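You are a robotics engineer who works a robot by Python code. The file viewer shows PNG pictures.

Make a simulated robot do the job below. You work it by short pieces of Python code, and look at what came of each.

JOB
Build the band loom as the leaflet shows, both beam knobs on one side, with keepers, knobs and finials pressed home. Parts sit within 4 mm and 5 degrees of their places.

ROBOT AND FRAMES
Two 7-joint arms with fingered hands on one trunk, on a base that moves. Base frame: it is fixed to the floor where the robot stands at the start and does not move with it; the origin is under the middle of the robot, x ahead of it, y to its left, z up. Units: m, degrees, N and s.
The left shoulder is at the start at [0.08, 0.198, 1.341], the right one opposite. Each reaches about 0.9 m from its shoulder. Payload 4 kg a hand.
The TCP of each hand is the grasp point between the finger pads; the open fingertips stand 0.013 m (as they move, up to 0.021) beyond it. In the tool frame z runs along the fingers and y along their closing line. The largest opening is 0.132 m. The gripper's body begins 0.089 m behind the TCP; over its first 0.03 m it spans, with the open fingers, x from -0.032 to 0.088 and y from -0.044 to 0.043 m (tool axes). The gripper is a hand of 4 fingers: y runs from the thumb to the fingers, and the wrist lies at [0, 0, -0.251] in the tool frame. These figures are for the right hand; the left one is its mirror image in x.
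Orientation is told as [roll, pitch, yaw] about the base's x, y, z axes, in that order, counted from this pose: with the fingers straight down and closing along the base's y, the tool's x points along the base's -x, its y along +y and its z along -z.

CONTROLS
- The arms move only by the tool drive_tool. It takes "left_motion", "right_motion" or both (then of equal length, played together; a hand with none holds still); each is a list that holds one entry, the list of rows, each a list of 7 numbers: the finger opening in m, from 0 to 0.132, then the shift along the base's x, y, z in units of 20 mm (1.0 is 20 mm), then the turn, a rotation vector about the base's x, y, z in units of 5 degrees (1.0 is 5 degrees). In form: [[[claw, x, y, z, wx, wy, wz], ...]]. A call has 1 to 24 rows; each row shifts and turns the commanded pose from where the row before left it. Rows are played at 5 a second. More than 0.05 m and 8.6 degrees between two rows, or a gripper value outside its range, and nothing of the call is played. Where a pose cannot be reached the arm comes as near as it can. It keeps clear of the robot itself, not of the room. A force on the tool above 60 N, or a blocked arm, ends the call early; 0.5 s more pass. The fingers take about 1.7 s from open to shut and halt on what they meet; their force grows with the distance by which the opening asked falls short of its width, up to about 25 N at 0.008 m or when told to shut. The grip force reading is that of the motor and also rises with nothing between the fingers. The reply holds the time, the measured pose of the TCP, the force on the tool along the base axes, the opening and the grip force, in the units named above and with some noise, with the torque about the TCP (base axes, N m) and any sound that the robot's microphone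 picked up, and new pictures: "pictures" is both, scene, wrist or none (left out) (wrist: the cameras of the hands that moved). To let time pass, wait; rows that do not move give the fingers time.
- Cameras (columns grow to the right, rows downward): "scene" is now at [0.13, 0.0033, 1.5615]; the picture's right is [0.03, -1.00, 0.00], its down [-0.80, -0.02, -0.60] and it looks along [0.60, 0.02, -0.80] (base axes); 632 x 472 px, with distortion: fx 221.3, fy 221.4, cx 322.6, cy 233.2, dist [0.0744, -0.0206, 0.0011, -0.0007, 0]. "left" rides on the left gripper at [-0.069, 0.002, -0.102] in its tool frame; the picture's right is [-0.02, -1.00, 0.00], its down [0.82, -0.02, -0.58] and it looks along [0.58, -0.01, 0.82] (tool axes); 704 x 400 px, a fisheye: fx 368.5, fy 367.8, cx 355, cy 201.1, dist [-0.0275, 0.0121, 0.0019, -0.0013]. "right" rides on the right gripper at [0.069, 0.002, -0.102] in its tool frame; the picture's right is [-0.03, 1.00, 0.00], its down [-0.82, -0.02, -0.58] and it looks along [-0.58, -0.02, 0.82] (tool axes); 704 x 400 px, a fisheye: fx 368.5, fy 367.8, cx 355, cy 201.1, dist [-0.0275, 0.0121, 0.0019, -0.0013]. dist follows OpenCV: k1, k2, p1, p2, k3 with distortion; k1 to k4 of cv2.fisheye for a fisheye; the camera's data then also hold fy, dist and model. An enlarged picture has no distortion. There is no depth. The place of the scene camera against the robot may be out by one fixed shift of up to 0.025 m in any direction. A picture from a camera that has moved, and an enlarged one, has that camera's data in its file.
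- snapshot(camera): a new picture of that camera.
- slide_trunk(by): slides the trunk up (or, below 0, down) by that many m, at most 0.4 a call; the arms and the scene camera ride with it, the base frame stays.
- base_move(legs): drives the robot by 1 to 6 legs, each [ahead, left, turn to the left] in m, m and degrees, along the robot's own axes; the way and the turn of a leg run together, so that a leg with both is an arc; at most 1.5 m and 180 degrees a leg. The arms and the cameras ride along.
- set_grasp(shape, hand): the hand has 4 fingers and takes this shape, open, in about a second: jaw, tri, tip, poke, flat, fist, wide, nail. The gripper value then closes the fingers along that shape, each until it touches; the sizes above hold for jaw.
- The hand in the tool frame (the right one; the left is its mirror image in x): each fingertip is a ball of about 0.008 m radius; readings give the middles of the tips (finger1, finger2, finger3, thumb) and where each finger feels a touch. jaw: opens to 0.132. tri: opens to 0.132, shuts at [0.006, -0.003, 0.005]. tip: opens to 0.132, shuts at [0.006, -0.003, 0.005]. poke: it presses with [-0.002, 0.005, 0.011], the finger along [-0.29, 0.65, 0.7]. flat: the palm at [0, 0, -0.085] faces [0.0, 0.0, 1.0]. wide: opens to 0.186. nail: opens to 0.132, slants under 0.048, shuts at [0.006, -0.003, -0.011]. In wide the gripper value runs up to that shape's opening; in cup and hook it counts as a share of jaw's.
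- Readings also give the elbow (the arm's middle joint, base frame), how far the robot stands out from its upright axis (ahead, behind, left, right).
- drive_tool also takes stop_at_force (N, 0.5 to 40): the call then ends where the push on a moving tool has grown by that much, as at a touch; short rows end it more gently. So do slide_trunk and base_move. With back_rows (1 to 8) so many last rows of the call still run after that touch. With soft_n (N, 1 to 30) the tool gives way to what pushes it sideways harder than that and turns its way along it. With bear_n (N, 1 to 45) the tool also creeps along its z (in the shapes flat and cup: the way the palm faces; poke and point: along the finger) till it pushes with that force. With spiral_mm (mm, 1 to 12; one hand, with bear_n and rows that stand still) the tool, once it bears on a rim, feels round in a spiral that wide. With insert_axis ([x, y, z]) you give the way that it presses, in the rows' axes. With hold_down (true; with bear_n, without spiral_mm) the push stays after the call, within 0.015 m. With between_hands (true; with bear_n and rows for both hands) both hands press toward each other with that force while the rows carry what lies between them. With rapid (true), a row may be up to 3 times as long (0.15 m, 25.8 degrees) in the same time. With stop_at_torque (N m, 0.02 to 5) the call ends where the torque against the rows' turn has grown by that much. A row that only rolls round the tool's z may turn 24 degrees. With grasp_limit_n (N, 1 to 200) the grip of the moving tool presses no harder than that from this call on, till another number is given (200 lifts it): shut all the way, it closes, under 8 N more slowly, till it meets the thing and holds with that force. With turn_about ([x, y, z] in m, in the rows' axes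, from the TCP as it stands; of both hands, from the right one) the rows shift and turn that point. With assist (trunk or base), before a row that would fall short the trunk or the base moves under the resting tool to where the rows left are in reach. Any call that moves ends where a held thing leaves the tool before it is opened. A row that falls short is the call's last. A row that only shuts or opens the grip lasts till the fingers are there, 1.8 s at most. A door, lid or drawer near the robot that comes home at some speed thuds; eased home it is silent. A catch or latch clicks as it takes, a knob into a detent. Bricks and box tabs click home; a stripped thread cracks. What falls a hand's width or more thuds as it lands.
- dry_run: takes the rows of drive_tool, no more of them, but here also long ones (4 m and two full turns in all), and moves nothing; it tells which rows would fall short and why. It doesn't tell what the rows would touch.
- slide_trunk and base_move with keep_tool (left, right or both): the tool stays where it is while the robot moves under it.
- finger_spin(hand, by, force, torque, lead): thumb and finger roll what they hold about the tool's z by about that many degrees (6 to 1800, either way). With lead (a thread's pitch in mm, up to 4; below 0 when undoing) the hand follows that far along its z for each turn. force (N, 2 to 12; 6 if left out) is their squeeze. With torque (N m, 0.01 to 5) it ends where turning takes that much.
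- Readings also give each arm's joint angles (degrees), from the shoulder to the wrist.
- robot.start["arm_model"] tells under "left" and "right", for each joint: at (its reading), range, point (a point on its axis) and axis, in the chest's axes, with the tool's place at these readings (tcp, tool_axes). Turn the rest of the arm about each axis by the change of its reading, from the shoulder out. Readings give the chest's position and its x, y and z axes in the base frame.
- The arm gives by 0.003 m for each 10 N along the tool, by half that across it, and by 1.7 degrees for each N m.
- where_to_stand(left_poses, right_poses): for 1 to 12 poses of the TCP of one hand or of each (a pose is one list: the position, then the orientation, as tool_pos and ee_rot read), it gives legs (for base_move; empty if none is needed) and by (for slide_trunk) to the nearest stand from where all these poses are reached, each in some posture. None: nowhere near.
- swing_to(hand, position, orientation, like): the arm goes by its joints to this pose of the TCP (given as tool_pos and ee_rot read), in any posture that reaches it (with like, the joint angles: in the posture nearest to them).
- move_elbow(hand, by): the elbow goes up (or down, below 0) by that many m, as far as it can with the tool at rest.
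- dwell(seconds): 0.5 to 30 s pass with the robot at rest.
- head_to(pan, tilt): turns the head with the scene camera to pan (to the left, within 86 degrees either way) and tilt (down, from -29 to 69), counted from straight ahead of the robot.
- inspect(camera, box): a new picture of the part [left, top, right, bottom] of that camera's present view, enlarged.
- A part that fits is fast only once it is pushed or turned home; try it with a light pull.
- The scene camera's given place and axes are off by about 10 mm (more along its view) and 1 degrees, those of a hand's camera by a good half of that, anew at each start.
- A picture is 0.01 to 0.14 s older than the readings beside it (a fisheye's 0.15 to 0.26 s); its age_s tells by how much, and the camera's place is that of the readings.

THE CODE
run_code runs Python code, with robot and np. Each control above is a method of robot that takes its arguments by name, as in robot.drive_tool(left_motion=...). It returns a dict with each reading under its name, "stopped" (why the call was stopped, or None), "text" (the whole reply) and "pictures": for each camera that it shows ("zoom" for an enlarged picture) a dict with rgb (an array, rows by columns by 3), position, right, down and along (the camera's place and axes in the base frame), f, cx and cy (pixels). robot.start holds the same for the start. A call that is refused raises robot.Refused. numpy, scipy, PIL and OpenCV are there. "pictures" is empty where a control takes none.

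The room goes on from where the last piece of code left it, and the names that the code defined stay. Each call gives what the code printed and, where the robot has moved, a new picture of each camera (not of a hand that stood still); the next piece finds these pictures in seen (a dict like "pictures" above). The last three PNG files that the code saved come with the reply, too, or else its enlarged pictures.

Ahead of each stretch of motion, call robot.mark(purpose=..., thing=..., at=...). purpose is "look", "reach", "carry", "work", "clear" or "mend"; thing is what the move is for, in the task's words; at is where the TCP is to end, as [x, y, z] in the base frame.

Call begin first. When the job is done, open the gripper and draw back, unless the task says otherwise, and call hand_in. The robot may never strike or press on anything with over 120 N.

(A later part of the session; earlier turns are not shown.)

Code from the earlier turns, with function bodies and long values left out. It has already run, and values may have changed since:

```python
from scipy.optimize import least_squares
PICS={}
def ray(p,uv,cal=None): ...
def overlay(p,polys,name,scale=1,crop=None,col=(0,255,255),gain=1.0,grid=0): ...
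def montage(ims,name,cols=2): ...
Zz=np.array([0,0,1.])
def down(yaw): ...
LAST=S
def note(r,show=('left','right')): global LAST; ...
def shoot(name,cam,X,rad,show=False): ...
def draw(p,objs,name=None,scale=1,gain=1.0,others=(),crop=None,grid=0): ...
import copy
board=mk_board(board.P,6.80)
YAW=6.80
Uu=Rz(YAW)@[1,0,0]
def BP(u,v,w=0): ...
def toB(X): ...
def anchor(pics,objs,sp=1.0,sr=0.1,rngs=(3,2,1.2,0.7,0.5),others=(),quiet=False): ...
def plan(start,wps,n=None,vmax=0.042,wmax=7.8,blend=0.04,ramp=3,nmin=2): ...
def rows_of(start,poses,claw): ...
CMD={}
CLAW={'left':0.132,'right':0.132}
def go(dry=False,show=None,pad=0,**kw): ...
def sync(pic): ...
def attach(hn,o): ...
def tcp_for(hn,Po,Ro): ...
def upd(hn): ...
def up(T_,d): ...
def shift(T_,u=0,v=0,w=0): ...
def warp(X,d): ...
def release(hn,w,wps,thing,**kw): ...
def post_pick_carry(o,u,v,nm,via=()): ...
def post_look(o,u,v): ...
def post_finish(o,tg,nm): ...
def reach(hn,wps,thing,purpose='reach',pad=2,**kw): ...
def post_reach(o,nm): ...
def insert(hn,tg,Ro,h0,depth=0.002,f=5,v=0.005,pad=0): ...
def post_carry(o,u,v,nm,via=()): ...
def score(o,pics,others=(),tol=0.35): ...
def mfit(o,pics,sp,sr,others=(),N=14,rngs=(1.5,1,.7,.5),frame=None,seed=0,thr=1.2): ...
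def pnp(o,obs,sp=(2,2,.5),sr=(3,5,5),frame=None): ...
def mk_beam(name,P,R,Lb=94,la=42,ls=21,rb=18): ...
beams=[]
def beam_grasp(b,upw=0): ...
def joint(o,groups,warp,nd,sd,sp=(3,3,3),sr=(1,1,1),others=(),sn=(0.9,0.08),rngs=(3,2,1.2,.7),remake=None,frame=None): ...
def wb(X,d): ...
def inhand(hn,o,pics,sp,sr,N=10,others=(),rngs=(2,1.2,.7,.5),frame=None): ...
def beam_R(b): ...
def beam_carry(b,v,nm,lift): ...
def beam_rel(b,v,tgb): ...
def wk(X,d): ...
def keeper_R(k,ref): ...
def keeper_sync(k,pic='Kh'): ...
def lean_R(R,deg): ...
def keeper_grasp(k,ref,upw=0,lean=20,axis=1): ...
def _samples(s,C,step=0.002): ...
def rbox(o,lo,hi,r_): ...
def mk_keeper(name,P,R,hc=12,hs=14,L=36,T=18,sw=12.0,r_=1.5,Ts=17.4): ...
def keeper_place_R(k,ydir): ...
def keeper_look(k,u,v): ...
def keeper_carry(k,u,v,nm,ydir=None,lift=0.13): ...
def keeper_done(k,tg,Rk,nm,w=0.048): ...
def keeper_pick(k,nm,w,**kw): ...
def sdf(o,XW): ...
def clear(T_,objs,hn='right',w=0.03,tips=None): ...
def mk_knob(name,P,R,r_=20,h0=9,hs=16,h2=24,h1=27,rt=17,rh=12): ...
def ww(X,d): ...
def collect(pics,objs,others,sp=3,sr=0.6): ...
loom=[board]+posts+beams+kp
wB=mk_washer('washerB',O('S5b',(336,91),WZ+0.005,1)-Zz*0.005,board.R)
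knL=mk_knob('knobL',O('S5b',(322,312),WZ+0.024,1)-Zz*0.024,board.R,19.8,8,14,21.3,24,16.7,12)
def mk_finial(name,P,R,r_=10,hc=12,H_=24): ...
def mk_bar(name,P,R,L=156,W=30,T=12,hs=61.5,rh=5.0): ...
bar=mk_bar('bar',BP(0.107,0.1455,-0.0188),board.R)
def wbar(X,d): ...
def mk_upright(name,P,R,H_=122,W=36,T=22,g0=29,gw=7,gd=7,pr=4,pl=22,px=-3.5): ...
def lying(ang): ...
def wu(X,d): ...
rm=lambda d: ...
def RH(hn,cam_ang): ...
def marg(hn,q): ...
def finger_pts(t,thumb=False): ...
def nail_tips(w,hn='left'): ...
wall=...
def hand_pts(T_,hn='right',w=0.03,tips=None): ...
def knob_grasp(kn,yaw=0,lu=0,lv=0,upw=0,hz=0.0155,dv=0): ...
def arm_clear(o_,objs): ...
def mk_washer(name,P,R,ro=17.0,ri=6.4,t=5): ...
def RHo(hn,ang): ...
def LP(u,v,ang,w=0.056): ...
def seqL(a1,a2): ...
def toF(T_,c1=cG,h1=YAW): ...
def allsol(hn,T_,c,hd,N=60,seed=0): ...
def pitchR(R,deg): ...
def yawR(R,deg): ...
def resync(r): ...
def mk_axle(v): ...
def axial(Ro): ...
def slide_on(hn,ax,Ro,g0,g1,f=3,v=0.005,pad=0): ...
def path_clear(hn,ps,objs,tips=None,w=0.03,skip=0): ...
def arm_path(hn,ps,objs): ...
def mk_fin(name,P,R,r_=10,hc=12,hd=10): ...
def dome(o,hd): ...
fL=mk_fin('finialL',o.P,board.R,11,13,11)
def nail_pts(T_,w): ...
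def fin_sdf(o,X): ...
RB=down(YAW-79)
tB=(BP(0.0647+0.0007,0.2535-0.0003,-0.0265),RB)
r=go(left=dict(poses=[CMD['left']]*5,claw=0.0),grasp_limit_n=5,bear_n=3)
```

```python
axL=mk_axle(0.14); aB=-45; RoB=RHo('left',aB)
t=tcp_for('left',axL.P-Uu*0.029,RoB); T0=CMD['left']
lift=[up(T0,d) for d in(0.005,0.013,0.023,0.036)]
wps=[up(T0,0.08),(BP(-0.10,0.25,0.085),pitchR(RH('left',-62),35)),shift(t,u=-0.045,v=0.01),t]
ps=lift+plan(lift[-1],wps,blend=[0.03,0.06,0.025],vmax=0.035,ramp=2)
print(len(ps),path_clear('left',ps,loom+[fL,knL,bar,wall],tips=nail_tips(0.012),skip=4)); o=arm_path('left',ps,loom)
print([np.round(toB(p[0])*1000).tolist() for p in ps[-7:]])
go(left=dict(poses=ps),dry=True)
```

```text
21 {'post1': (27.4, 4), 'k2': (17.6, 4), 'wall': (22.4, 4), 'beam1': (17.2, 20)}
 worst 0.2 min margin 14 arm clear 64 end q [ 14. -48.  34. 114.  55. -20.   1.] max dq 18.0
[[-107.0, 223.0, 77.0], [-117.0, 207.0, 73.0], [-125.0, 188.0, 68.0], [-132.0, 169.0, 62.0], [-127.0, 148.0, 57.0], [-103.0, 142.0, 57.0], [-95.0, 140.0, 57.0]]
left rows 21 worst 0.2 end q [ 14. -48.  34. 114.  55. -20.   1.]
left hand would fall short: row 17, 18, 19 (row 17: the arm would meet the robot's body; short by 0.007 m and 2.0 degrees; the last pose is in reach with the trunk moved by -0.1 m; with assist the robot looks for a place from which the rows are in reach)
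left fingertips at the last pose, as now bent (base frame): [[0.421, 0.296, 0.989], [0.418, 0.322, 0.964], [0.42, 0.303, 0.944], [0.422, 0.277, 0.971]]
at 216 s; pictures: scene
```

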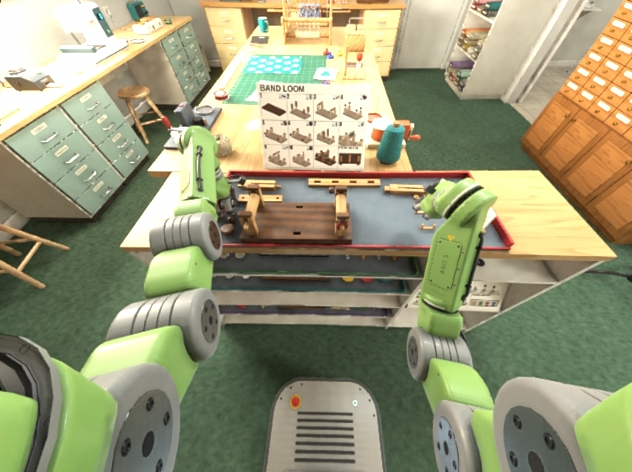

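```python
wps=[up(T0,0.08),(BP(-0.075,0.25,0.08),pitchR(RH('left',-60),32)),shift(t,u=-0.012,v=0.035),t]
ps=lift+plan(lift[-1],wps,blend=[0.03,0.05,0.02],vmax=0.035,ramp=3)
print(len(ps),path_clear('left',ps,loom+[fL,knL,bar,wall],tips=nail_tips(0.012),skip=4)); o=arm_path('left',ps,loom)
print([np.round(toB(p[0])*1000).tolist() for p in ps[-8:]])
go(left=dict(poses=ps),dry=True)
```

```text
21 {'post1': (25.0, 4), 'k2': (15.3, 4), 'bar': (28.9, 4), 'wall': (20.3, 4), 'beam1': (16.0, 19)}
 worst 0.2 min margin 18 arm clear 64 end q [ 14. -48.  35. 114.  56. -19.   0.] max dq 15.0
[[-66.0, 242.0, 75.0], [-78.0, 232.0, 74.0], [-88.0, 219.0, 70.0], [-95.0, 203.0, 65.0], [-102.0, 186.0, 60.0], [-103.0, 162.0, 57.0], [-97.0, 145.0, 57.0], [-95.0, 140.0, 57.0]]
left rows 21 worst 0.2 end q [ 14. -48.  35. 114.  56. -19.   0.]
left hand would fall short: row 18, 19, 20 (row 18: the arm would meet the robot's body; short by 0.006 m and 2.0 degrees; the last pose is in reach with the trunk moved by -0.1 m; with assist the robot looks for a place from which the rows are in reach)
left fingertips at the last pose, as now bent (base frame): [[0.421, 0.296, 0.989], [0.417, 0.322, 0.964], [0.42, 0.302, 0.944], [0.422, 0.277, 0.971]]
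at 216 s; pictures: scene
```

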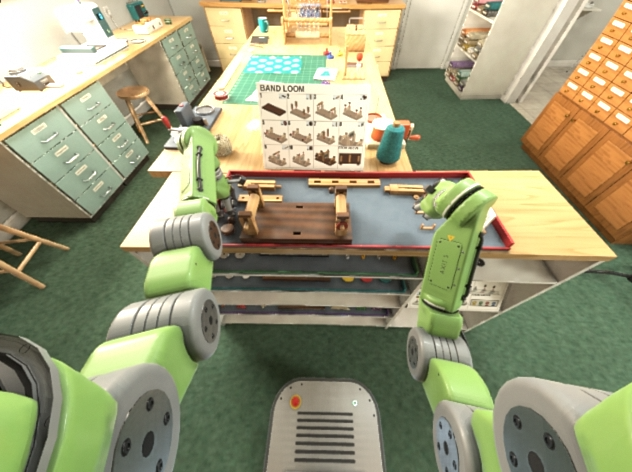

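```python
def dry(hn,ps,start=None):
    k=int(np.ceil(len(ps)/24)); q=ps[::-1][::k][::-1]; t_=robot.dry_run(**{hn+'_motion':[rows_of(start or CMD[hn],q,CLAW[hn])]})['text']; return t_.split('\n')[0][:230]
for aB in(-90,-70,-45,-20,0):
    RoB=RHo('left',aB); t=tcp_for('left',axL.P-Uu*0.029,RoB); te=tcp_for('left',axL.P-Uu*0.001,RoB)
    for nm,wps in(('side',[up(T0,0.08),(BP(-0.075,0.25,0.08),pitchR(RH('left',(aB-79)/2),32)),shift(t,u=-0.012,v=0.035),t]),
                  ('high',[up(T0,0.08),(BP(-0.08,0.22,0.12),pitchR(RH('left',(aB-79)/2),40)),(BP(-0.108,0.15,0.085),pitchR(RH('left',aB),12)),t])):
        ps=lift[-1:]+plan(lift[-1],wps,blend=[0.03,0.05,0.02],vmax=0.035,ramp=3)+[te]
        print(aB,nm,len(ps),dry('left',ps))
```

```text
-90 side 19 left hand would fall short: row 15, 16, 17 (row 15: the arm would meet the robot's body; short by 0.009 m and 3.0 degrees; another posture of the arm reaches the last pose; with assist the robot looks for a place from which the ro
-90 high 18 left hand would fall short: row 14, 15, 16, 17 (row 14: the arm would meet the robot's body; short by 0.005 m and 2.0 degrees; another posture of the arm reaches the last pose; with assist the robot looks for a place from which th
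-70 side 19 left hand would fall short: row 15, 16, 17 (row 15: the arm would meet the robot's body; short by 0.009 m and 3.0 degrees; another posture of the arm reaches the last pose; with assist the robot looks for a place from which the ro
-70 high 18 left hand would fall short: row 15, 16, 17 (row 15: the arm would meet the robot's body; short by 0.016 m and 6.0 degrees; another posture of the arm reaches the last pose; with assist the robot looks for a place from which the ro
-45 side 19 left hand would fall short: row 15, 16, 17 (row 15: the arm would meet the robot's body; short by 0.007 m and 3.0 degrees; another posture of the arm reaches the last pose; with assist the robot looks for a place from which the ro
-45 high 19 left hand would fall short: row 15, 16, 17 (row 15: the arm would meet the robot's body; short by 0.008 m and 3.0 degrees; another posture of the arm reaches the last pose; with assist the robot looks for a place from which the ro
-20 side 21 left hand would fall short: row 17, 18 (row 17: the arm would meet the robot's body; short by 0.009 m and 4.0 degrees; another posture of the arm reaches the last pose; with assist the robot looks for a place from which the rows a
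-20 high 20 left hand would fall short: row 17, 18, 19 (row 17: the arm would meet the robot's body; short by 0.016 m and 6.0 degrees; another posture of the arm reaches the last pose; with assist the robot looks for a place from which the ro
0 side 22 left hand would fall short: row 18, 19, 20 (row 18: the arm would meet the robot's body; short by 0.007 m and 4.0 degrees; another posture of the arm reaches the last pose; with assist the robot looks for a place from which the ro
0 high 22 left hand would fall short: row 19, 20 (row 19: the arm would meet the robot's body; short by 0.016 m and 6.0 degrees; another posture of the arm reaches the last pose; with assist the robot looks for a place from which the rows a
at 216 s; pictures: scene
```

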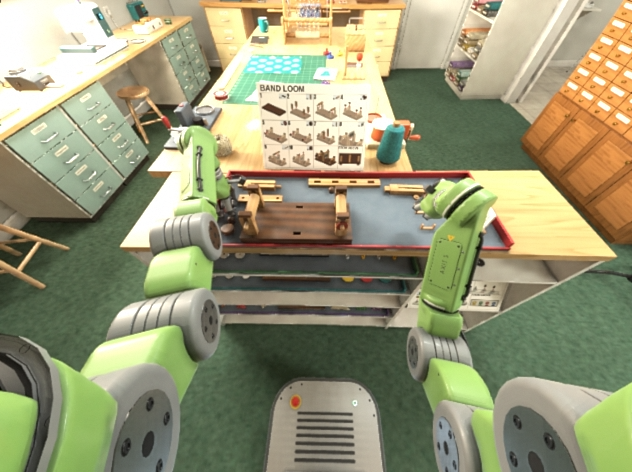

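```python
def sh(T_,du,dv): return shift(T_,u=-du,v=-dv)
aB=-45; RoB=RHo('left',aB); t=tcp_for('left',axL.P-Uu*0.029,RoB); te=tcp_for('left',axL.P-Uu*0.001,RoB)
RoK=RHo('right',-70); preK=tcp_for('right',BP(-0.105,-0.14,0.056),RoK); insK=tcp_for('right',BP(-0.072,-0.14,0.056),RoK); midK=(BP(-0.125,-0.24,0.07),pitchR(RH('right',-70),8))
for du,dv in((-0.03,0),(-0.05,0),(-0.07,0),(-0.03,0.03),(-0.05,0.03),(0,0.05)):
    s0=up(T0,0.08)
    wps=[sh(x,du,dv) for x in[(BP(-0.085,0.25,0.08),pitchR(RH('left',-60),32)),shift(t,u=-0.03,v=0.04),shift(t,u=-0.035),te]]
    ps=[s0]+plan(s0,wps,blend=0.01,vmax=0.035,ramp=1); a=dry('left',ps)
    ps=plan(CMD['right'],[sh(x,du,dv) for x in(midK,preK,insK)],blend=0.02,ramp=1); b=dry('right',ps)
    ps=[s0]+plan(s0,[sh(x,du,dv) for x in((BP(-0.037,0.225,0.05),down(YAW)),(BP(-0.037,0.225,-0.006),down(YAW)))],ramp=1); c=dry('left',ps)
    print(du,dv,'\n  L',a[:130],'\n  R',b[:130],'\n  K',c[:130])
```

```text
-0.03 0 
  L left hand would fall short: row 14, 15 (row 14: the arm would meet the robot's body; short by 0.018 m and 4.0 degrees; another pos 
  R every row is in reach 
  K every row is in reach
-0.05 0 
  L every row is in reach 
  R every row is in reach 
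  K every row is in reach
-0.07 0 
  L every row is in reach 
  R every row is in reach 
  K every row is in reach
-0.03 0.03 
  L left hand would fall short: row 13, 14, 15 (row 13: the arm would meet the robot's body; short by 0.009 m and 4.0 degrees; another 
  R every row is in reach 
  K every row is in reach
-0.05 0.03 
  L left hand would fall short: row 14, 15 (row 14: the arm would meet the robot's body; short by 0.018 m and 4.0 degrees; another pos 
  R every row is in reach 
  K every row is in reach
0 0.05 
  L left hand would fall short: row 13, 14, 15, 16, 17 (row 13: the arm would meet the robot's body; short by 0.019 m and 8.0 degrees; 
  R every row is in reach 
  K every row is in reach
at 216 s; pictures: scene
```

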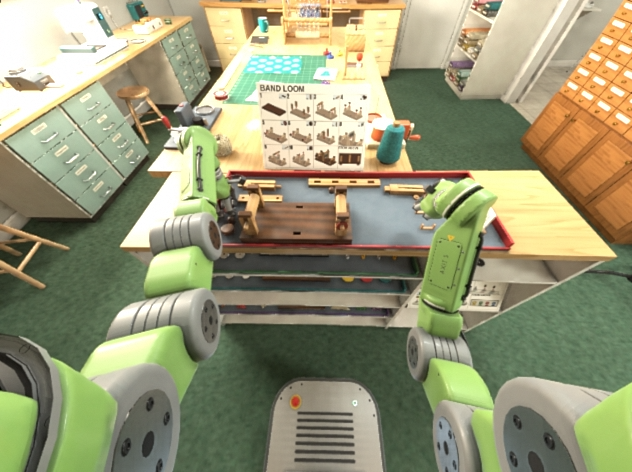

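```python
robot.mark(purpose='carry',thing='second washer',at=list(map(float,te[0])))
r=go(left=dict(poses=[up(T0,d) for d in(0.005,0.013,0.023,0.038,0.056,0.07)]))
print(r.get('left_touch'))
if r['left_gripper_width']>0.009 and not r['stopped']:
    r=note(robot.base_move(legs=[[-0.07,0.0,0.0]]),('left',)); resync(r)
```

```text
t=217.6 stopped=None
 left: P=[0.5769, 0.4332, 0.9521] rot=[0.2, 0.3, -72.3] F=[0.2, -1.1, 0.2] T=[0.01, 0.02, 0.03] w=0.0127 g=3.7 q=[15.1, 51.3, 35.3, 19.5, 49.6, -134.3, 46.0]
  left_touch: [[-0.0138, 0.0086, -0.0041], [0.0144, 0.0086, -0.0037], [0.0146, -0.0093, -0.005], [-0.0135, -0.0099, -0.0049]]
  right_touch: [[0.0147, 0.0125, 0.0043], [-0.0147, 0.0128, 0.0047], [-0.0151, -0.0135, 0.0034], [0.0151, -0.013, 0.005]]
  left joints allow a turn about the tool's z of: [230.0, -130.0]
  left in board mm [ 64.7 253.5  40. ] minus aim mm [-0.6 -0.  -2.5] deg [-0.09 -0.13  0.01]
[[-0.0138, 0.0086, -0.0041], [0.0144, 0.0086, -0.0037], [0.0146, -0.0093, -0.005], [-0.0135, -0.0099, -0.0049]]
t=221.1 stopped=stopped in leg 1: the robot was blocked (the scanner: something stands in the base's way); the commanded pose is now the measured one
 left: P=[0.5522, 0.43, 0.9526] rot=[0.0, 0.4, -72.2] F=[-0.3, -0.8, 0.3] T=[-0.01, 0.01, 0.01] w=0.0127 g=3.6 q=[15.1, 51.2, 35.3, 19.6, 49.6, -134.3, 46.0]
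  left_touch: [[-0.0136, 0.0073, -0.004], [0.0135, 0.0075, -0.0041], [0.0136, -0.0092, -0.0041], [-0.0126, -0.0096, -0.0052]]
  right_touch: [[0.0146, 0.0133, 0.004], [-0.0155, 0.0137, 0.0041], [-0.0151, -0.0143, 0.0045], [0.015, -0.0137, 0.0038]]
  stops so far: 1
  stopped in leg 1: the robot was blocked (the scanner: something stands in the base's way); the commanded pose is now the measured one
 chest board [-624. -100.  323.] z 1.235 head 6.55 | left [ 39.8 253.2  40.5] right [ -20.2 -401.5   94.8]
at 221 s; pictures: scene, right, left
```

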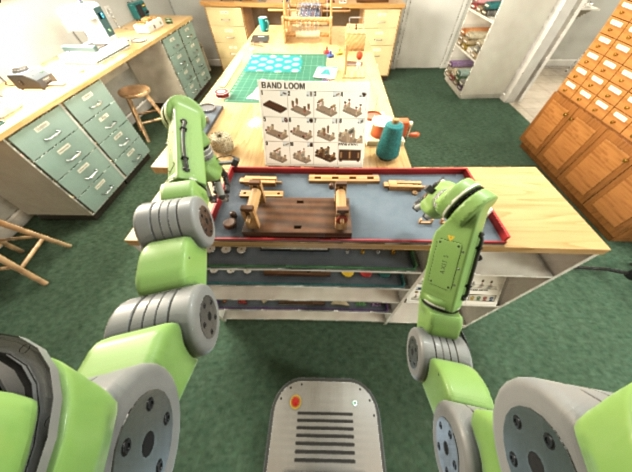

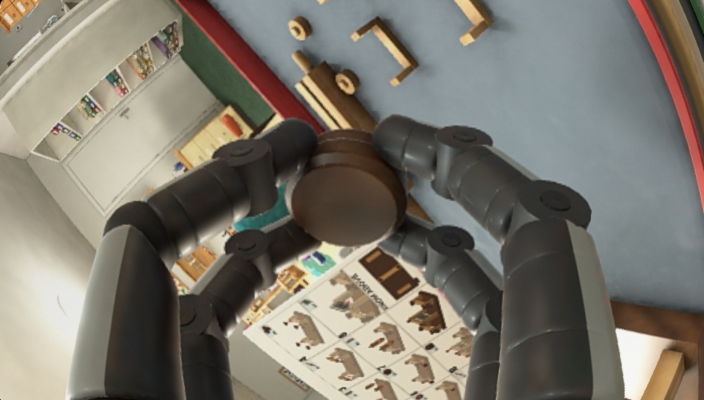

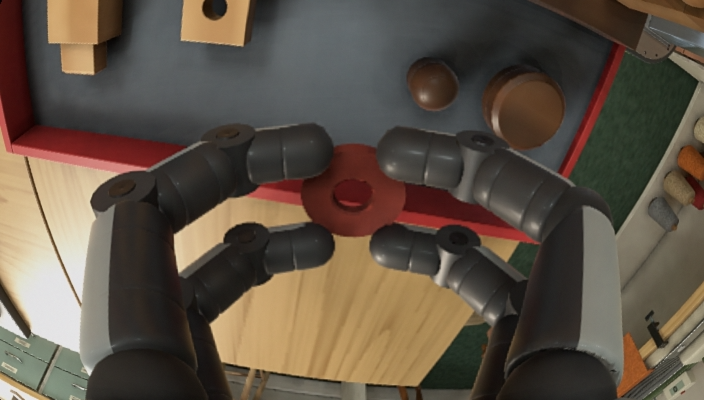

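```python
print(r['text'][-700:])
def sh3(T_,du,dv,dz): return shift(T_,u=-du,v=-dv,w=-dz)
s0=CMD['left']
for du,dv,dz in((0,0,0),(0,0,-0.04),(0,0,-0.07),(0,0,-0.10),(0,0,0.04),(0,0,0.08),(0,-0.04,0)):
    wps=[sh3(x,du,dv,dz) for x in[(BP(-0.08,0.25,0.08),pitchR(RH('left',-60),32)),shift(t,u=-0.012,v=0.035),t,te]]
    ps=plan(s0,wps,blend=0.01,vmax=0.035,ramp=1); a0=dry('left',ps)
    wps=[sh3(x,du,dv,dz) for x in[(BP(-0.085,0.25,0.08),pitchR(RH('left',-60),32)),shift(t,u=-0.025,v=0.04),shift(t,u=-0.025),te]]
    ps=plan(s0,wps,blend=0.01,vmax=0.035,ramp=1); a=dry('left',ps)
    ps=plan(CMD['right'],[sh3(x,du,dv,dz) for x in(midK,preK,insK)],blend=0.02,ramp=1); b=dry('right',ps)
    ps=plan(s0,[sh3(x,du,dv,dz) for x in((BP(-0.037,0.225,0.05),down(YAW)),(BP(-0.037,0.225,-0.006),down(YAW)))],ramp=1); c=dry('left',ps)
    print(du,dv,dz,'\n  Lw',a0[:130],'\n  Lk',a[:130],'\n  R',b[:130],'\n  K',c[:130])
```

```text
168, 0.0041], [0.0181, -0.0159, 0.004]]
right_touch: [[0.0146, 0.0133, 0.004], [-0.0155, 0.0137, 0.0041], [-0.0151, -0.0143, 0.0045], [0.015, -0.0137, 0.0038]]
right_joint angles: [8.4, -1.7, 38.7, 104.2, 138.5, 111.5, -2.3]
right_elbow: [0.1579, -0.1908, 0.9573]
trunk travel left (down, up): [-0.644, 0.196]
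robot x, y, heading: [-0.0757, 0.0027, 6.6]
stands out: [0.737, 0.275, 0.415, 0.35]
chest position: [-0.0653, 0.001, 1.235]
chest axes: [[0.9935, 0.1141, -0.003], [-0.1141, 0.9935, -0.0003], [0.003, 0.0007, 1.0]]
head pan, tilt: [1.5, 53.0]
stops so far: 1
stopped in leg 1: the robot was blocked (the scanner: something stands in the base's way); the commanded pose is now the measured one
0 0 0 
  Lw every row is in reach 
  Lk left hand would fall short: row 13, 14 (row 13: the arm would meet the robot's body; short by 0.011 m and 4.0 degrees; another pos 
  R every row is in reach 
  K every row is in reach
0 0 -0.04 
  Lw every row is in reach 
  Lk left hand would fall short: row 14 (row 14: the arm would meet the robot's body; short by 0.022 m and 0.0 degrees; another posture 
  R every row is in reach 
  K every row is in reach
0 0 -0.07 
  Lw every row is in reach 
  Lk every row is in reach 
  R every row is in reach 
  K every row is in reach
0 0 -0.1 
  Lw every row is in reach 
  Lk every row is in reach 
  R every row is in reach 
  K every row is in reach
0 0 0.04 
  Lw left hand would fall short: row 13 (row 13: the arm would meet the robot's body; short by 0.005 m and 1.0 degrees; another posture 
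  Lk left hand would fall short: row 13, 14 (row 13: the arm would meet the robot's body; short by 0.016 m and 6.0 degrees; another pos 
  R every row is in reach 
  K every row is in reach
0 0 0.08 
  Lw every row is in reach 
  Lk left hand would fall short: row 13, 14 (row 13: the arm would meet the robot's body; short by 0.016 m and 6.0 degrees; another pos 
  R every row is in reach 
  K every row is in reach
0 -0.04 0 
  Lw every row is in reach 
  Lk left hand would fall short: row 14 (row 14: the arm would meet the robot's body; short by 0.021 m and 0.0 degrees; another posture 
  R every row is in reach 
  K every row is in reach
at 221 s; pictures: scene
```

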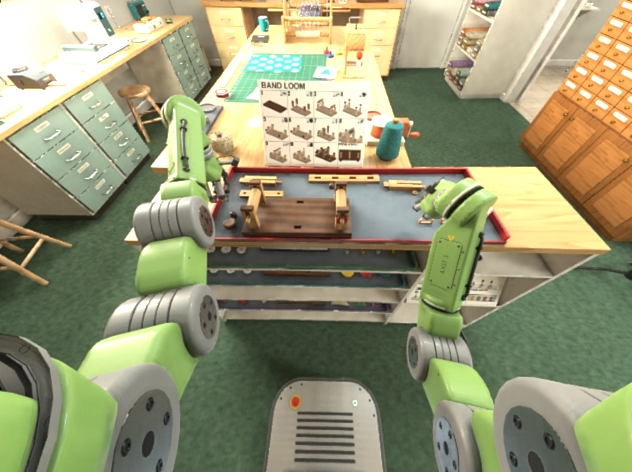

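```python
wps=[(BP(-0.075,0.25,0.08),pitchR(RH('left',-60),32)),shift(t,u=-0.012,v=0.035),t]
ps=plan(CMD['left'],wps,blend=[0.05,0.02],vmax=0.035,ramp=3)
print(len(ps),path_clear('left',ps,loom+[fL,knL,bar,wall],tips=nail_tips(0.012))); o=arm_path('left',ps,loom); d_=dry('left',ps); print(d_)
if d_.startswith('every'):
    robot.mark(purpose='carry',thing='second washer',at=list(map(float,te[0])))
    r=go(left=dict(poses=ps),pad=2); upd('left')
    shoot('wB5','left',BP(-0.07,0.14,0.06),0.05); shoot('wB5h','left',wB.P,0.022); shoot('wB5w','left',BP(-0.02,0.14,0.04),0.13)
    anchor(['wB5','wB5w'],loom,sp=2,sr=0.2,others=[wB]); sync('wB5'); upd('left')
    mfit(wB,['wB5h'],(0.7,1,1),(0.01,2,2),N=8); attach('left',wB)
    print('washer-axle',np.round((wB.P-axL.P)@board.R*1000,2),board.R.T@wB.R[:,2])
    draw('wB5',loom+[wB],'a.png',gain=1.8); draw('wB5h',[axL],'b.png',gain=2.2)
```

```text
17 {'beam1': (16.1, 15)}
 worst 0.2 min margin 19 arm clear 113 end q [ 12. -45.  38. 108.  49. -19.   6.] max dq 13.0
every row is in reach
t=226.6 stopped=None
 left: P=[0.4316, 0.3026, 0.9696] rot=[89.4, -45.0, -82.1] F=[-0.2, 0.3, -0.4] T=[0.01, 0.02, -0.01] w=0.0113 g=3.2 q=[11.7, -37.8, 26.9, 116.4, 40.9, -22.0, 16.7]
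  left_mean force: [0.01, -0.05, -0.22]
  left_touch: [[-0.0144, 0.0082, -0.0048], [0.014, 0.0081, -0.0041], [0.0145, -0.0079, -0.004], [-0.0142, -0.0095, -0.0051]]
  right_mean force: [0.03, 0.03, -0.1]
  right_touch: [[0.0148, 0.0137, 0.0038], [-0.0152, 0.0127, 0.004], [-0.0146, -0.0129, 0.0044], [0.0149, -0.0121, 0.0041]]
  left joints allow a turn about the tool's z of: [190.0, -50.0]
  stops so far: 1
  left in board mm [-95.1 141.   57.5] minus aim mm [0.2 1.2 0.8] deg [-0.    0.03  0.22]
anchor ('left', 226.6) board axes mm [-2.78 -0.45 -0.35] deg [-0.03  0.09 -0.  ] n 978 med 0.15
 sync left true-cmd mm [-2.68  1.05  0.2 ] deg [-0.06  0.02  0.13]
   score 0.81 mm [ 1.02 -0.3   0.3 ] deg [-0.   -0.52  0.53]
   score 0.793 mm [ 0.91 -0.34  0.37] deg [ 0.01 -0.82  0.7 ]
   score 0.777 mm [ 0.71 -0.48  0.44] deg [ 0.   -0.36  0.04]
 in hand mm [ 0.13 -0.35  0.25]
washer-axle [-30.66   0.75   0.5 ] [-0.9999 -0.0114 -0.0087]
at 227 s; pictures: scene, left, a.png, b.png
```

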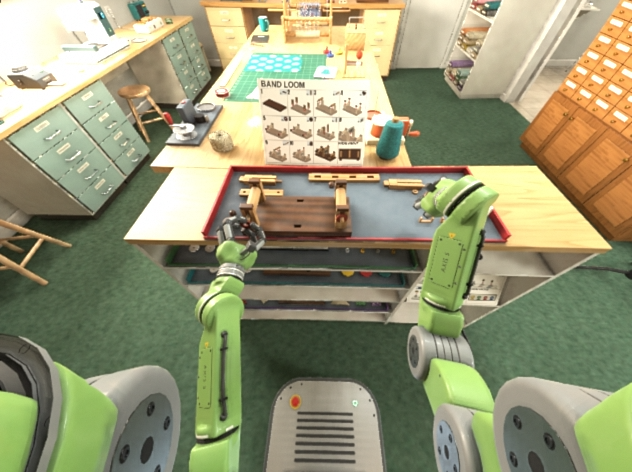

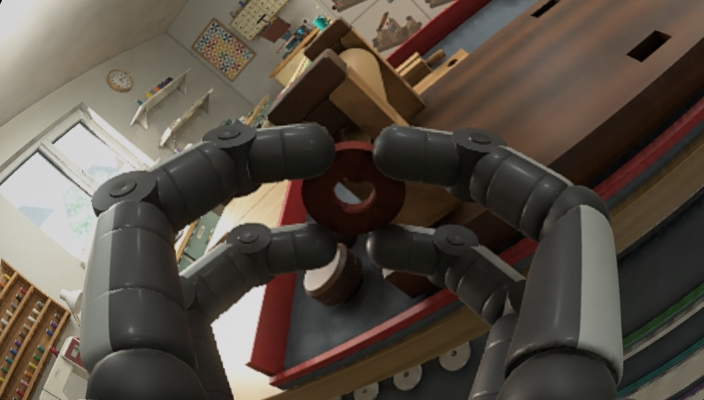

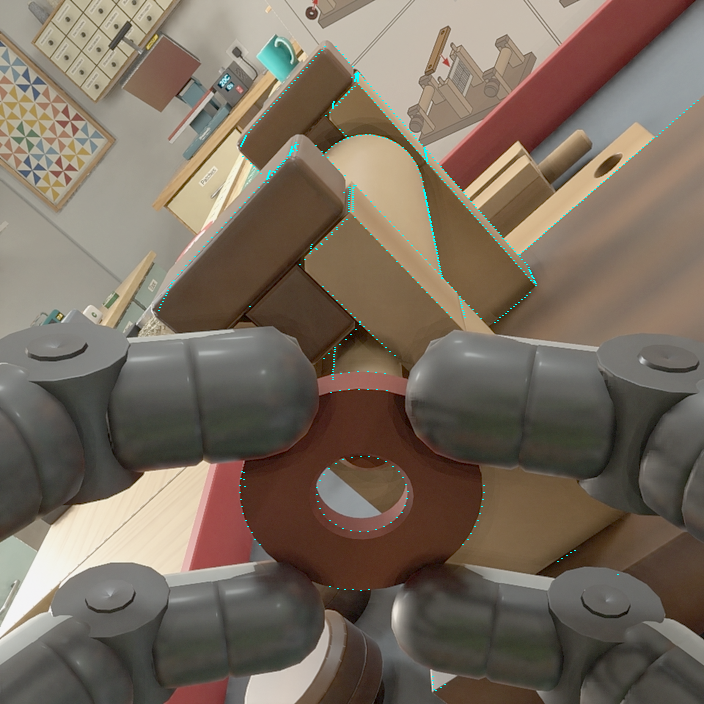

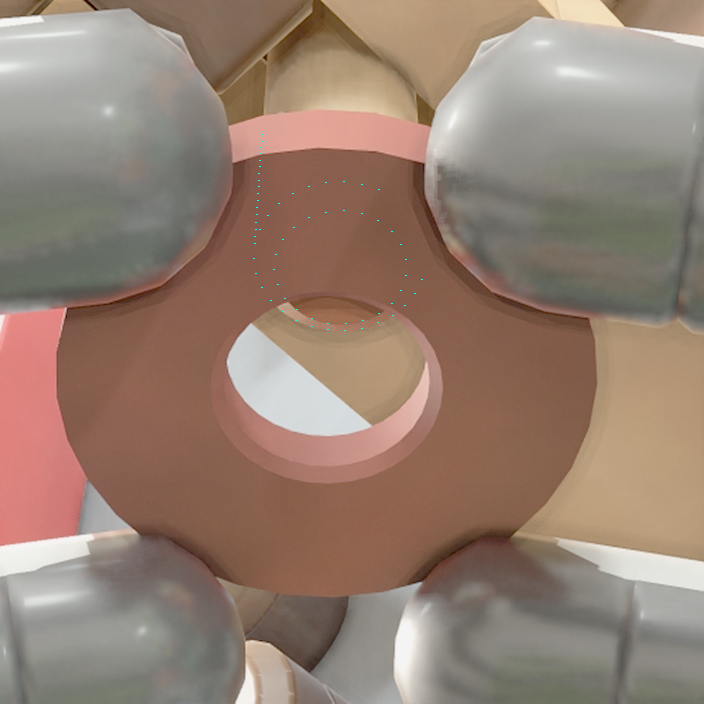

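```python
axL.P=axL.P+board.R@np.array([0,-0.0001,-0.0002]); RoB=axial(wB.R)
r=slide_on('left',axL,RoB,0.025,0.0006,pad=2)
shoot('wB6','left',BP(-0.07,0.14,0.06),0.045)
anchor(['wB6'],loom,sp=1.5,sr=0.15,others=[wB]); sync('wB6'); upd('left'); print('washer-axle',np.round((wB.P-axL.P)@board.R*1000,2))
draw('wB6',loom+[wB],'a.png',gain=1.8)
```

```text
t=228.2 stopped=stopped in row 6 (left hand): the force on the tool changed by as much as was asked; the commanded pose now lies on the row's line, as far along as the tool got
 left: P=[0.4467, 0.3038, 0.9674] rot=[88.5, -45.0, -82.5] F=[0.6, 0.0, -0.3] T=[0.0, 0.02, 0.0] w=0.0114 g=4.6 q=[11.7, -35.4, 27.6, 114.0, 41.1, -23.9, 17.6]
  left_touch: [[-0.0139, 0.0079, -0.0072], [0.0141, 0.0086, -0.0052], [0.0144, -0.0079, -0.0038], [-0.0142, -0.0083, -0.0061]]
  right_touch: [[0.0149, 0.0132, 0.0041], [-0.0155, 0.0135, 0.0044], [-0.0152, -0.013, 0.0043], [0.0149, -0.0118, 0.0041]]
  left joints allow a turn about the tool's z of: [190.0, -30.0]
  stops so far: 1
  stopped in row 6 (left hand): the force on the tool changed by as much as was asked; the commanded pose now lies on the row's line, as far along as the tool got
  left in board mm [-79.9 140.4  55.3] minus aim mm [-12.1   0.4  -0.9] deg [ 0.04  0.15 -0.29]
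 off [-12.7   0.4  -0.9]
anchor ('left', 228.2) board axes mm [-2.55 -0.8  -2.11] deg [-0.11 -0.03  0.17] n 360 med 0.14
 sync left true-cmd mm [-2.78  0.05 -1.87] deg [-0.06 -0.05  0.28]
washer-axle [-15.48   0.43  -2.73]
at 228 s; pictures: scene, left, a.png
```

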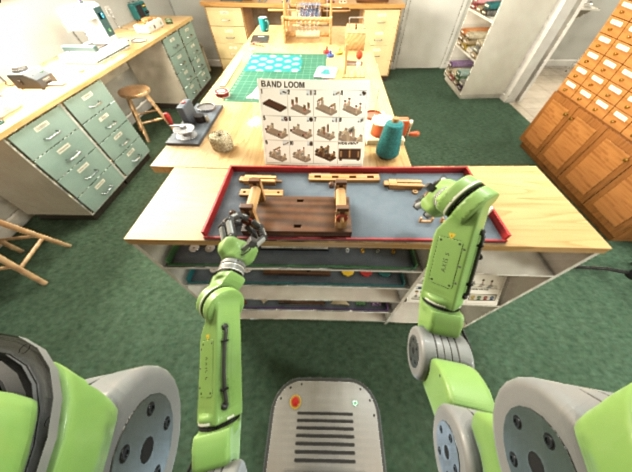

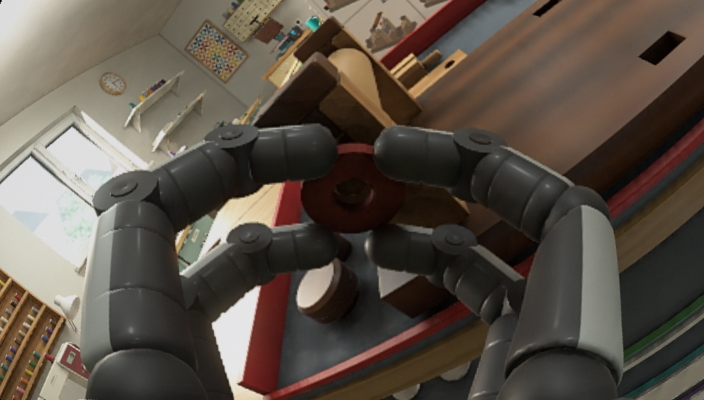

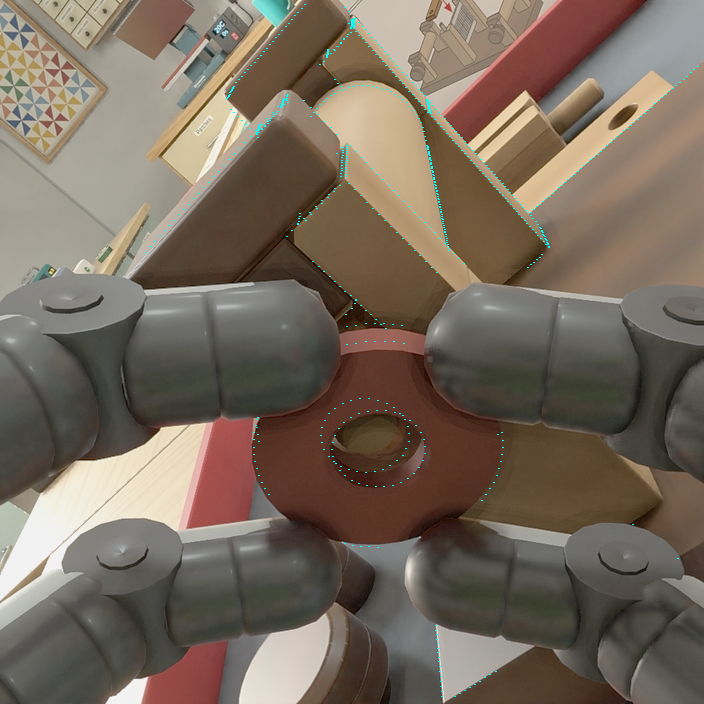

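```python
shoot('wB6h','left',wB.P,0.022)
P0,R0w=wB.P.copy(),wB.R.copy()
Rt=CMD['left'][1]
mfit(wB,['wB6h'],(1,1,2),(8,10,0.01),N=24,frame=Rt); 
print('tilt',board.R.T@wB.R[:,2],np.degrees(np.arccos(-wB.R[:,2]@Uu)),'in tool',Rt.T@wB.R[:,2],np.round(Rt.T@(wB.P-CMD['left'][0])*1000,2),'vs axle',np.round((wB.P-axL.P)@board.R*1000,2))
montage([draw('wB6h',[wB],None,gain=2.2),draw('wB6h',[axL],None,gain=2.2,grid=50)],'a.png')
shoot('sB','scene',axL.P-Uu*0.02,0.045); draw('sB',[],'b.png',gain=1.5)
print(LAST['left_fingertips'])
```

```text
score 0.899 mm [-0.12  0.29 -0.51] deg [-3.   -3.98 -0.  ]
   score 0.89 mm [-0.45  0.32 -0.95] deg [-3.65 -4.47  0.01]
   score 0.808 mm [-0.55  0.32 -1.08] deg [-3.51 -4.58  0.04]
tilt [-0.9964  0.0123 -0.0843] 4.8848755177372 in tool [ 0.0797 -0.0645 -0.9947] [ 0.01 -0.06 -0.26] vs axle [-15.99   0.56  -2.43]
[[-0.0184, 0.0122, -0.0119], [0.0187, 0.0123, -0.0107], [0.0181, -0.0123, -0.0102], [-0.0178, -0.014, -0.0121]]
at 228 s; pictures: a.png, b.png
```

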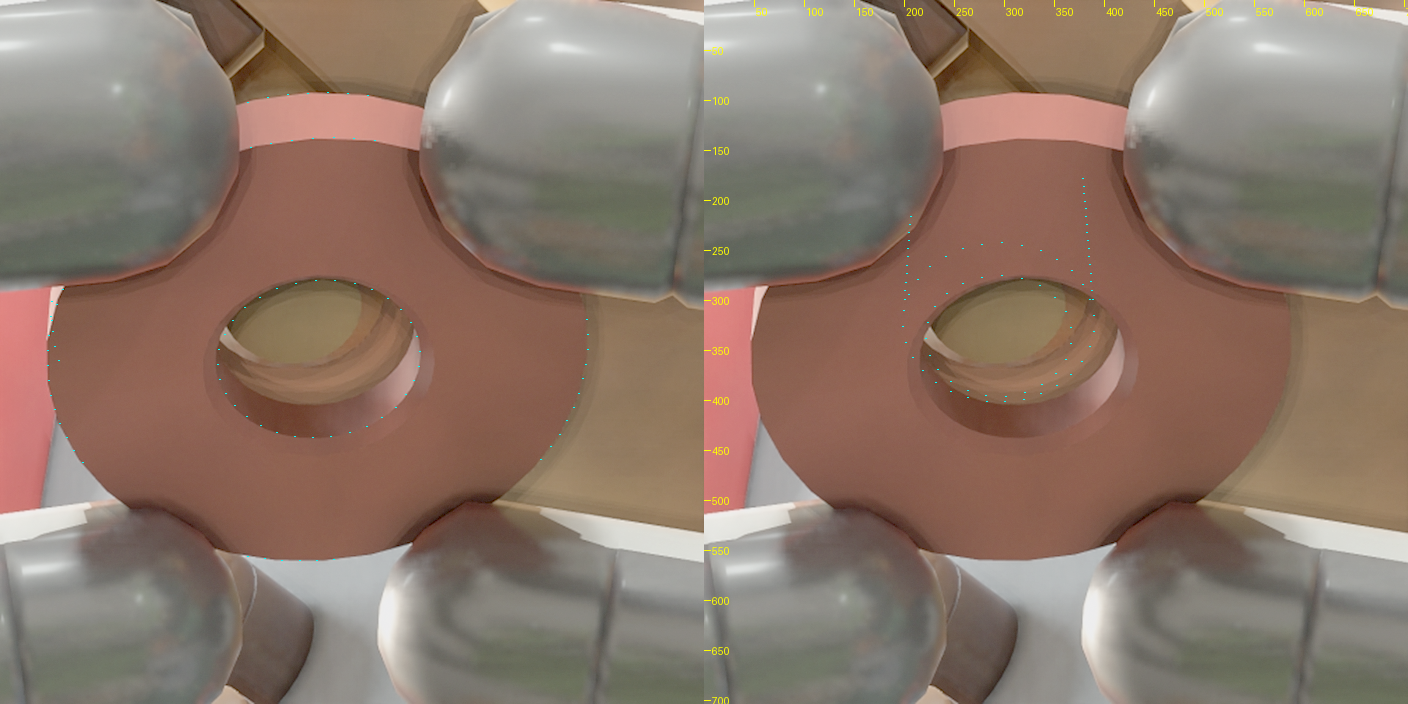

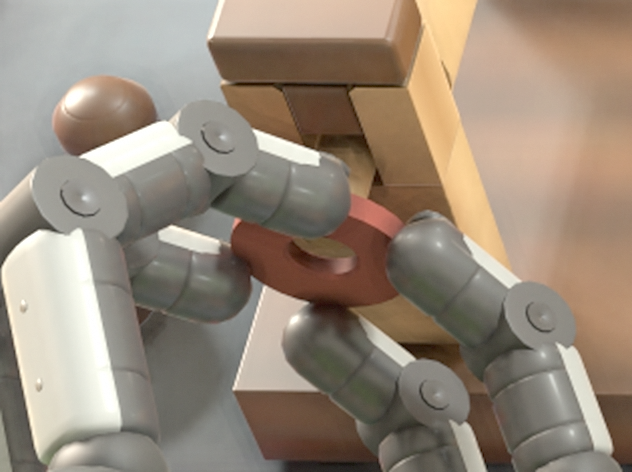

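```python
attach('left',wB)
p=PICS['wB6h']
# hand-picked points on the tip's inner circle (r 4.55) and outer circle (r 6)
montage([overlay(p,[],None,gain=2.2,crop=(200,250,440,450),scale=4,grid=20)],'a.png',1)
```

```text
in hand mm [ 0.01 -0.06 -0.26]
at 228 s; pictures: a.png
```

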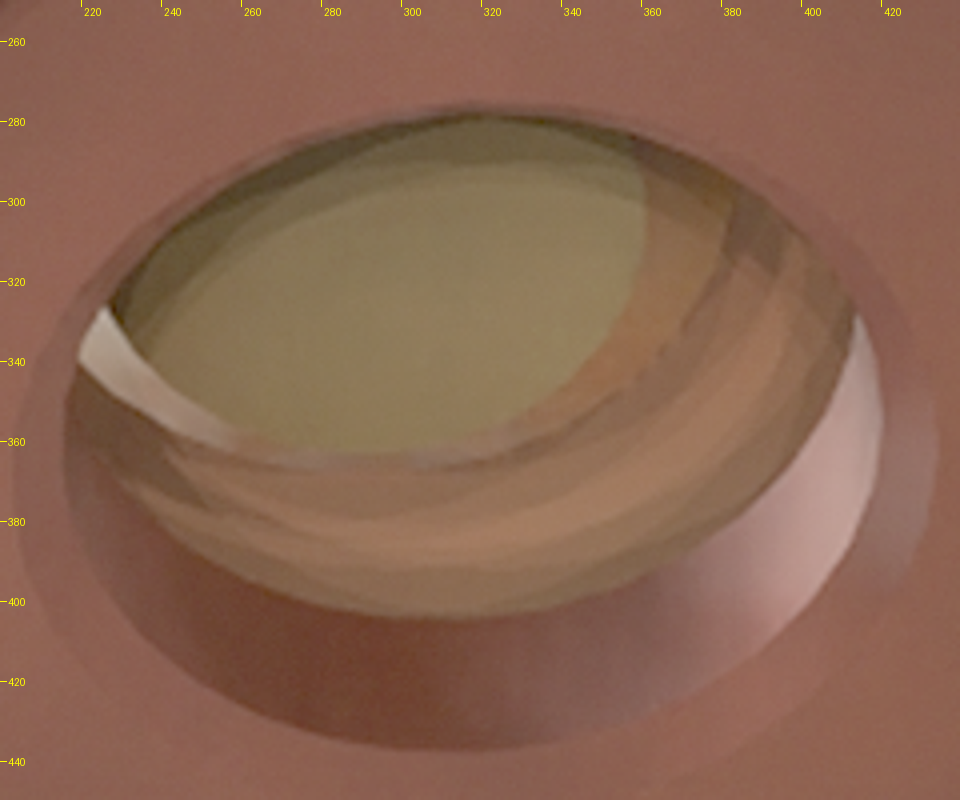

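```python
pts=[(361,295),(361,310),(355,329),(341,346),(322,357),(300,362),(278,362),(259,357),(243,347),(232,333)]
def circ_fit(p,pts,u,r_):
    X=[]
    for uv in pts:
        C,d=ray(p,uv); s=(u-toB(C)[0])/(d@Uu); X.append(toB(C+d*s)[1:]*1000)
    X=np.array(X); s=least_squares(lambda c:np.linalg.norm(X-c,axis=1)-r_,X.mean(0)+[0,2]); return np.round(s.x,2),np.round(np.std(s.fun),3),np.round(np.mean(s.fun),3)
for u in(-0.088,-0.086,-0.085,-0.084,-0.083): print(u,circ_fit(p,pts,u,4.55))
print(np.round(toB(wB.P)*1000,2))
```

```text
-0.088 (array([138.29,  57.79]), np.float64(0.103), np.float64(-0.041))
-0.086 (array([139.25,  56.75]), np.float64(0.073), np.float64(-0.028))
-0.085 (array([139.73,  56.23]), np.float64(0.059), np.float64(-0.022))
-0.084 (array([140.22,  55.72]), np.float64(0.047), np.float64(-0.014))
-0.083 (array([140.7,  55.2]), np.float64(0.039), np.float64(-0.006))
[-82.99 140.46  53.37]
at 228 s; pictures: none, as the robot has not moved
```

```python
axL.P=BP(-0.067,0.14,0.056); RoB=axial(wB.R)
robot.mark(purpose='mend',thing='second washer',at=list(map(float,tcp_for('left',axL.P-Uu*0.0175,RoB)[0])))
t1=tcp_for('left',axL.P-Uu*0.0178,RoB)
r=go(left=dict(wps=[t1],vmax=0.002,wmax=1.5,ramp=1),pad=3); upd('left')
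shoot('wB7','left',BP(-0.07,0.14,0.06),0.045); shoot('wB7h','left',wB.P,0.022); shoot('wB7w','left',BP(-0.02,0.14,0.04),0.13)
anchor(['wB7','wB7w'],[o for o in loom if o.name!='beam1'],sp=2,sr=0.15,others=[wB]+beams); sync('wB7'); upd('left')
mfit(wB,['wB7h'],(0.5,0.5,0.7),(2,2,0.01),N=8,frame=CMD['left'][1]); attach('left',wB)
print('washer-axle',np.round((wB.P-axL.P)@board.R*1000,2),board.R.T@wB.R[:,2])
ax3=copy.copy(axL); ax3.P=axL.P+Uu*0.0035
montage([draw('wB7',loom+[wB],None,gain=1.8),draw('wB7h',[ax3],None,gain=2.2,grid=50)],'a.png')
```

```text
t=230.4 stopped=None
 left: P=[0.4449, 0.3035, 0.9707] rot=[82.2, -44.7, -77.1] F=[0.1, 0.0, 0.5] T=[0.04, 0.02, -0.01] w=0.0112 g=5.1 q=[10.8, -38.8, 34.3, 113.8, 30.5, -30.9, 31.5]
  left_mean force: [0.36, -0.27, 0.06]
  left_touch: [[-0.0138, 0.0082, -0.0088], [0.0134, 0.0083, -0.0043], [0.0145, -0.0071, -0.0036], [-0.0139, -0.0093, -0.0054]]
  right_mean force: [-0.25, -0.21, -0.02]
  right_touch: [[0.0162, 0.0126, 0.0037], [-0.0142, 0.0121, 0.0039], [-0.0151, -0.0131, 0.0043], [0.0148, -0.012, 0.0048]]
  left joints allow a turn about the tool's z of: [210.0, 0.0]
  stops so far: 1
  left in board mm [-81.8 140.4  58.6] minus aim mm [2.8 0.3 2.6] deg [ 0.08 -0.31 -0.02]
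anchor ('left', 230.4) board axes mm [-2.98 -0.3  -1.97] deg [-0.06 -0.03  0.07] n 754 med 0.1
 sync left true-cmd mm [-0.54 -0.4   1.31] deg [ 0.04 -0.28  0.  ]
   score 0.839 mm [-0.05 -0.03  0.13] deg [0.3  0.32 0.  ]
   score 0.834 mm [-0.01 -0.02  0.17] deg [ 1.14  0.2  -0.01]
   score 0.83 mm [-0.18 -0.04 -0.03] deg [0.54 0.18 0.  ]
 in hand mm [-0.04 -0.08 -0.13]
washer-axle [-18.21  -0.45   1.31] [-1.     -0.0001  0.0027]
at 230 s; pictures: scene, left, a.png
```

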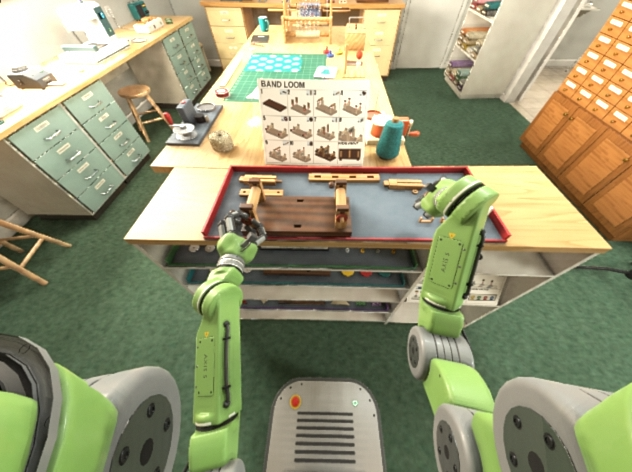

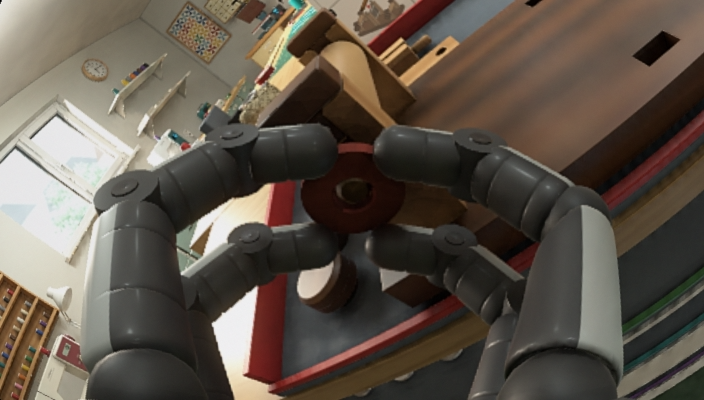

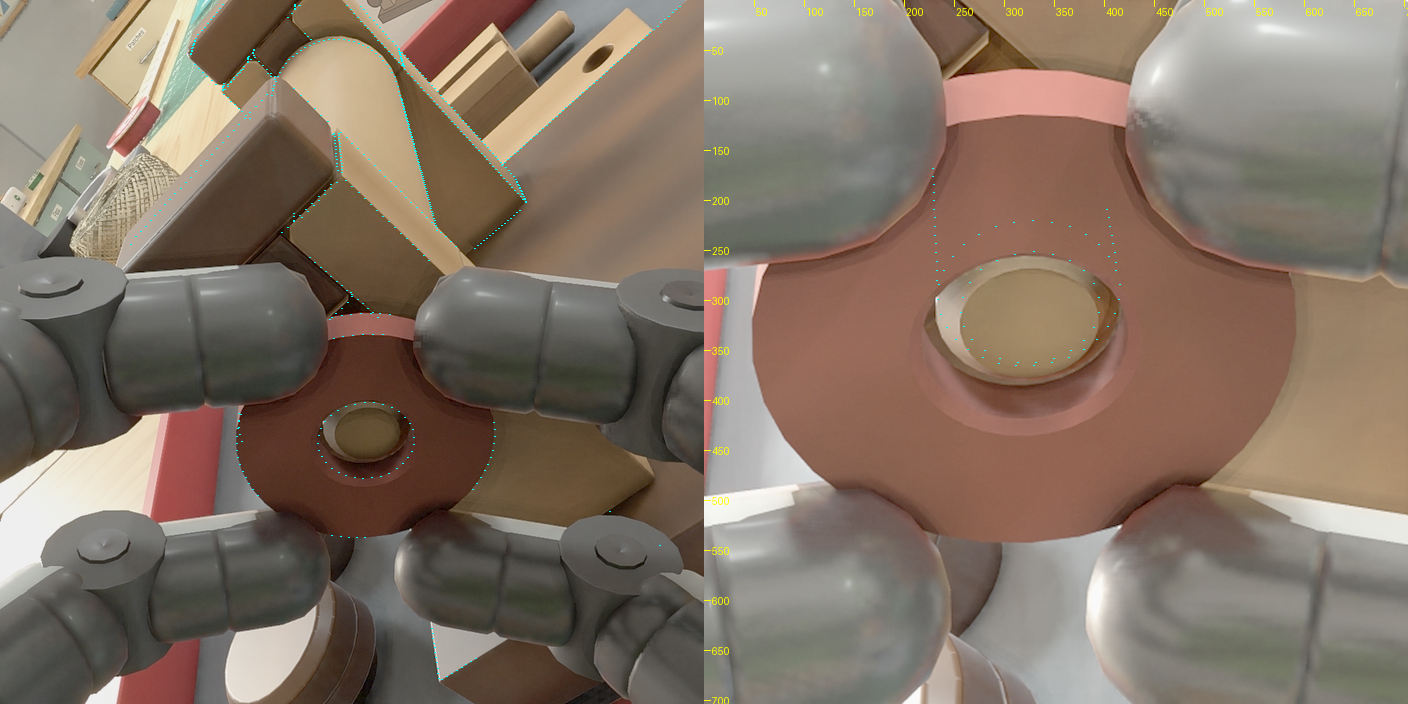

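```python
robot.mark(purpose='carry',thing='second washer',at=list(map(float,tcp_for('left',axL.P-Uu*0.001,RoB)[0])))
axt=copy.copy(axL); axt.P=axL.P+Zz*0.0004; RoB=axial(wB.R)
r=slide_on('left',axt,RoB,0.0172,0.0006,f=3.5,v=0.003,pad=2)
shoot('wB8','left',BP(-0.07,0.14,0.06),0.045); shoot('wB8h','left',wB.P,0.022); shoot('wB8w','left',BP(-0.02,0.14,0.04),0.13)
anchor(['wB8','wB8w'],[o for o in loom if o.name!='beam1'],sp=2,sr=0.15,others=[wB]+beams); sync('wB8'); upd('left')
mfit(wB,['wB8h'],(0.5,0.5,0.7),(3,3,0.01),N=8,frame=CMD['left'][1]); attach('left',wB)
print('washer-axle',np.round((wB.P-axL.P)@board.R*1000,2),board.R.T@wB.R[:,2])
draw('wB8',loom+[wB],'a.png',gain=1.8)
```

```text
t=232.7 stopped=None
 left: P=[0.4608, 0.3056, 0.9699] rot=[82.2, -44.7, -77.1] F=[-0.7, -0.8, 0.8] T=[-0.02, 0.02, 0.01] w=0.0111 g=5.1 q=[10.1, -35.8, 35.0, 110.7, 28.8, -31.2, 33.3]
  left_mean force: [-0.4, -0.14, -0.18]
  left_touch: [[-0.0136, 0.0094, -0.0079], [0.0144, 0.0075, -0.0054], [0.014, -0.0067, -0.0038], [-0.0145, -0.0083, -0.0047]]
  right_mean force: [-0.29, 0.17, -0.04]
  right_touch: [[0.0151, 0.0125, 0.0033], [-0.0151, 0.0126, 0.0041], [-0.0152, -0.0125, 0.0041], [0.0153, -0.0127, 0.0038]]
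  left joints allow a turn about the tool's z of: [210.0, -40.0]
  stops so far: 1
  left in board mm [-65.7 140.6  57.8] minus aim mm [1.7 0.5 1.4] deg [ 0.05  0.12 -0.01]
 off [-0.6  0.   0. ]
anchor ('left', 232.7) board axes mm [-3.47 -0.77 -2.51] deg [ 0.05 -0.13 -0.01] n 762 med 0.13
 sync left true-cmd mm [-0.09  0.1   0.03] deg [-0.02  0.11 -0.  ]
   score 0.682 mm [-0.22 -0.05 -0.18] deg [ 0.53 -0.27  0.01]
   score 0.657 mm [-0.05 -0.04 -0.02] deg [0.37 0.06 0.  ]
   score 0.652 mm [-0.12 -0.04  0.04] deg [ 1.29 -0.53 -0.  ]
 in hand mm [-0.26 -0.14 -0.31]
washer-axle [-0.86 -0.09  0.56] [-0.9999  0.01    0.0052]
at 233 s; pictures: scene, left, a.png
```

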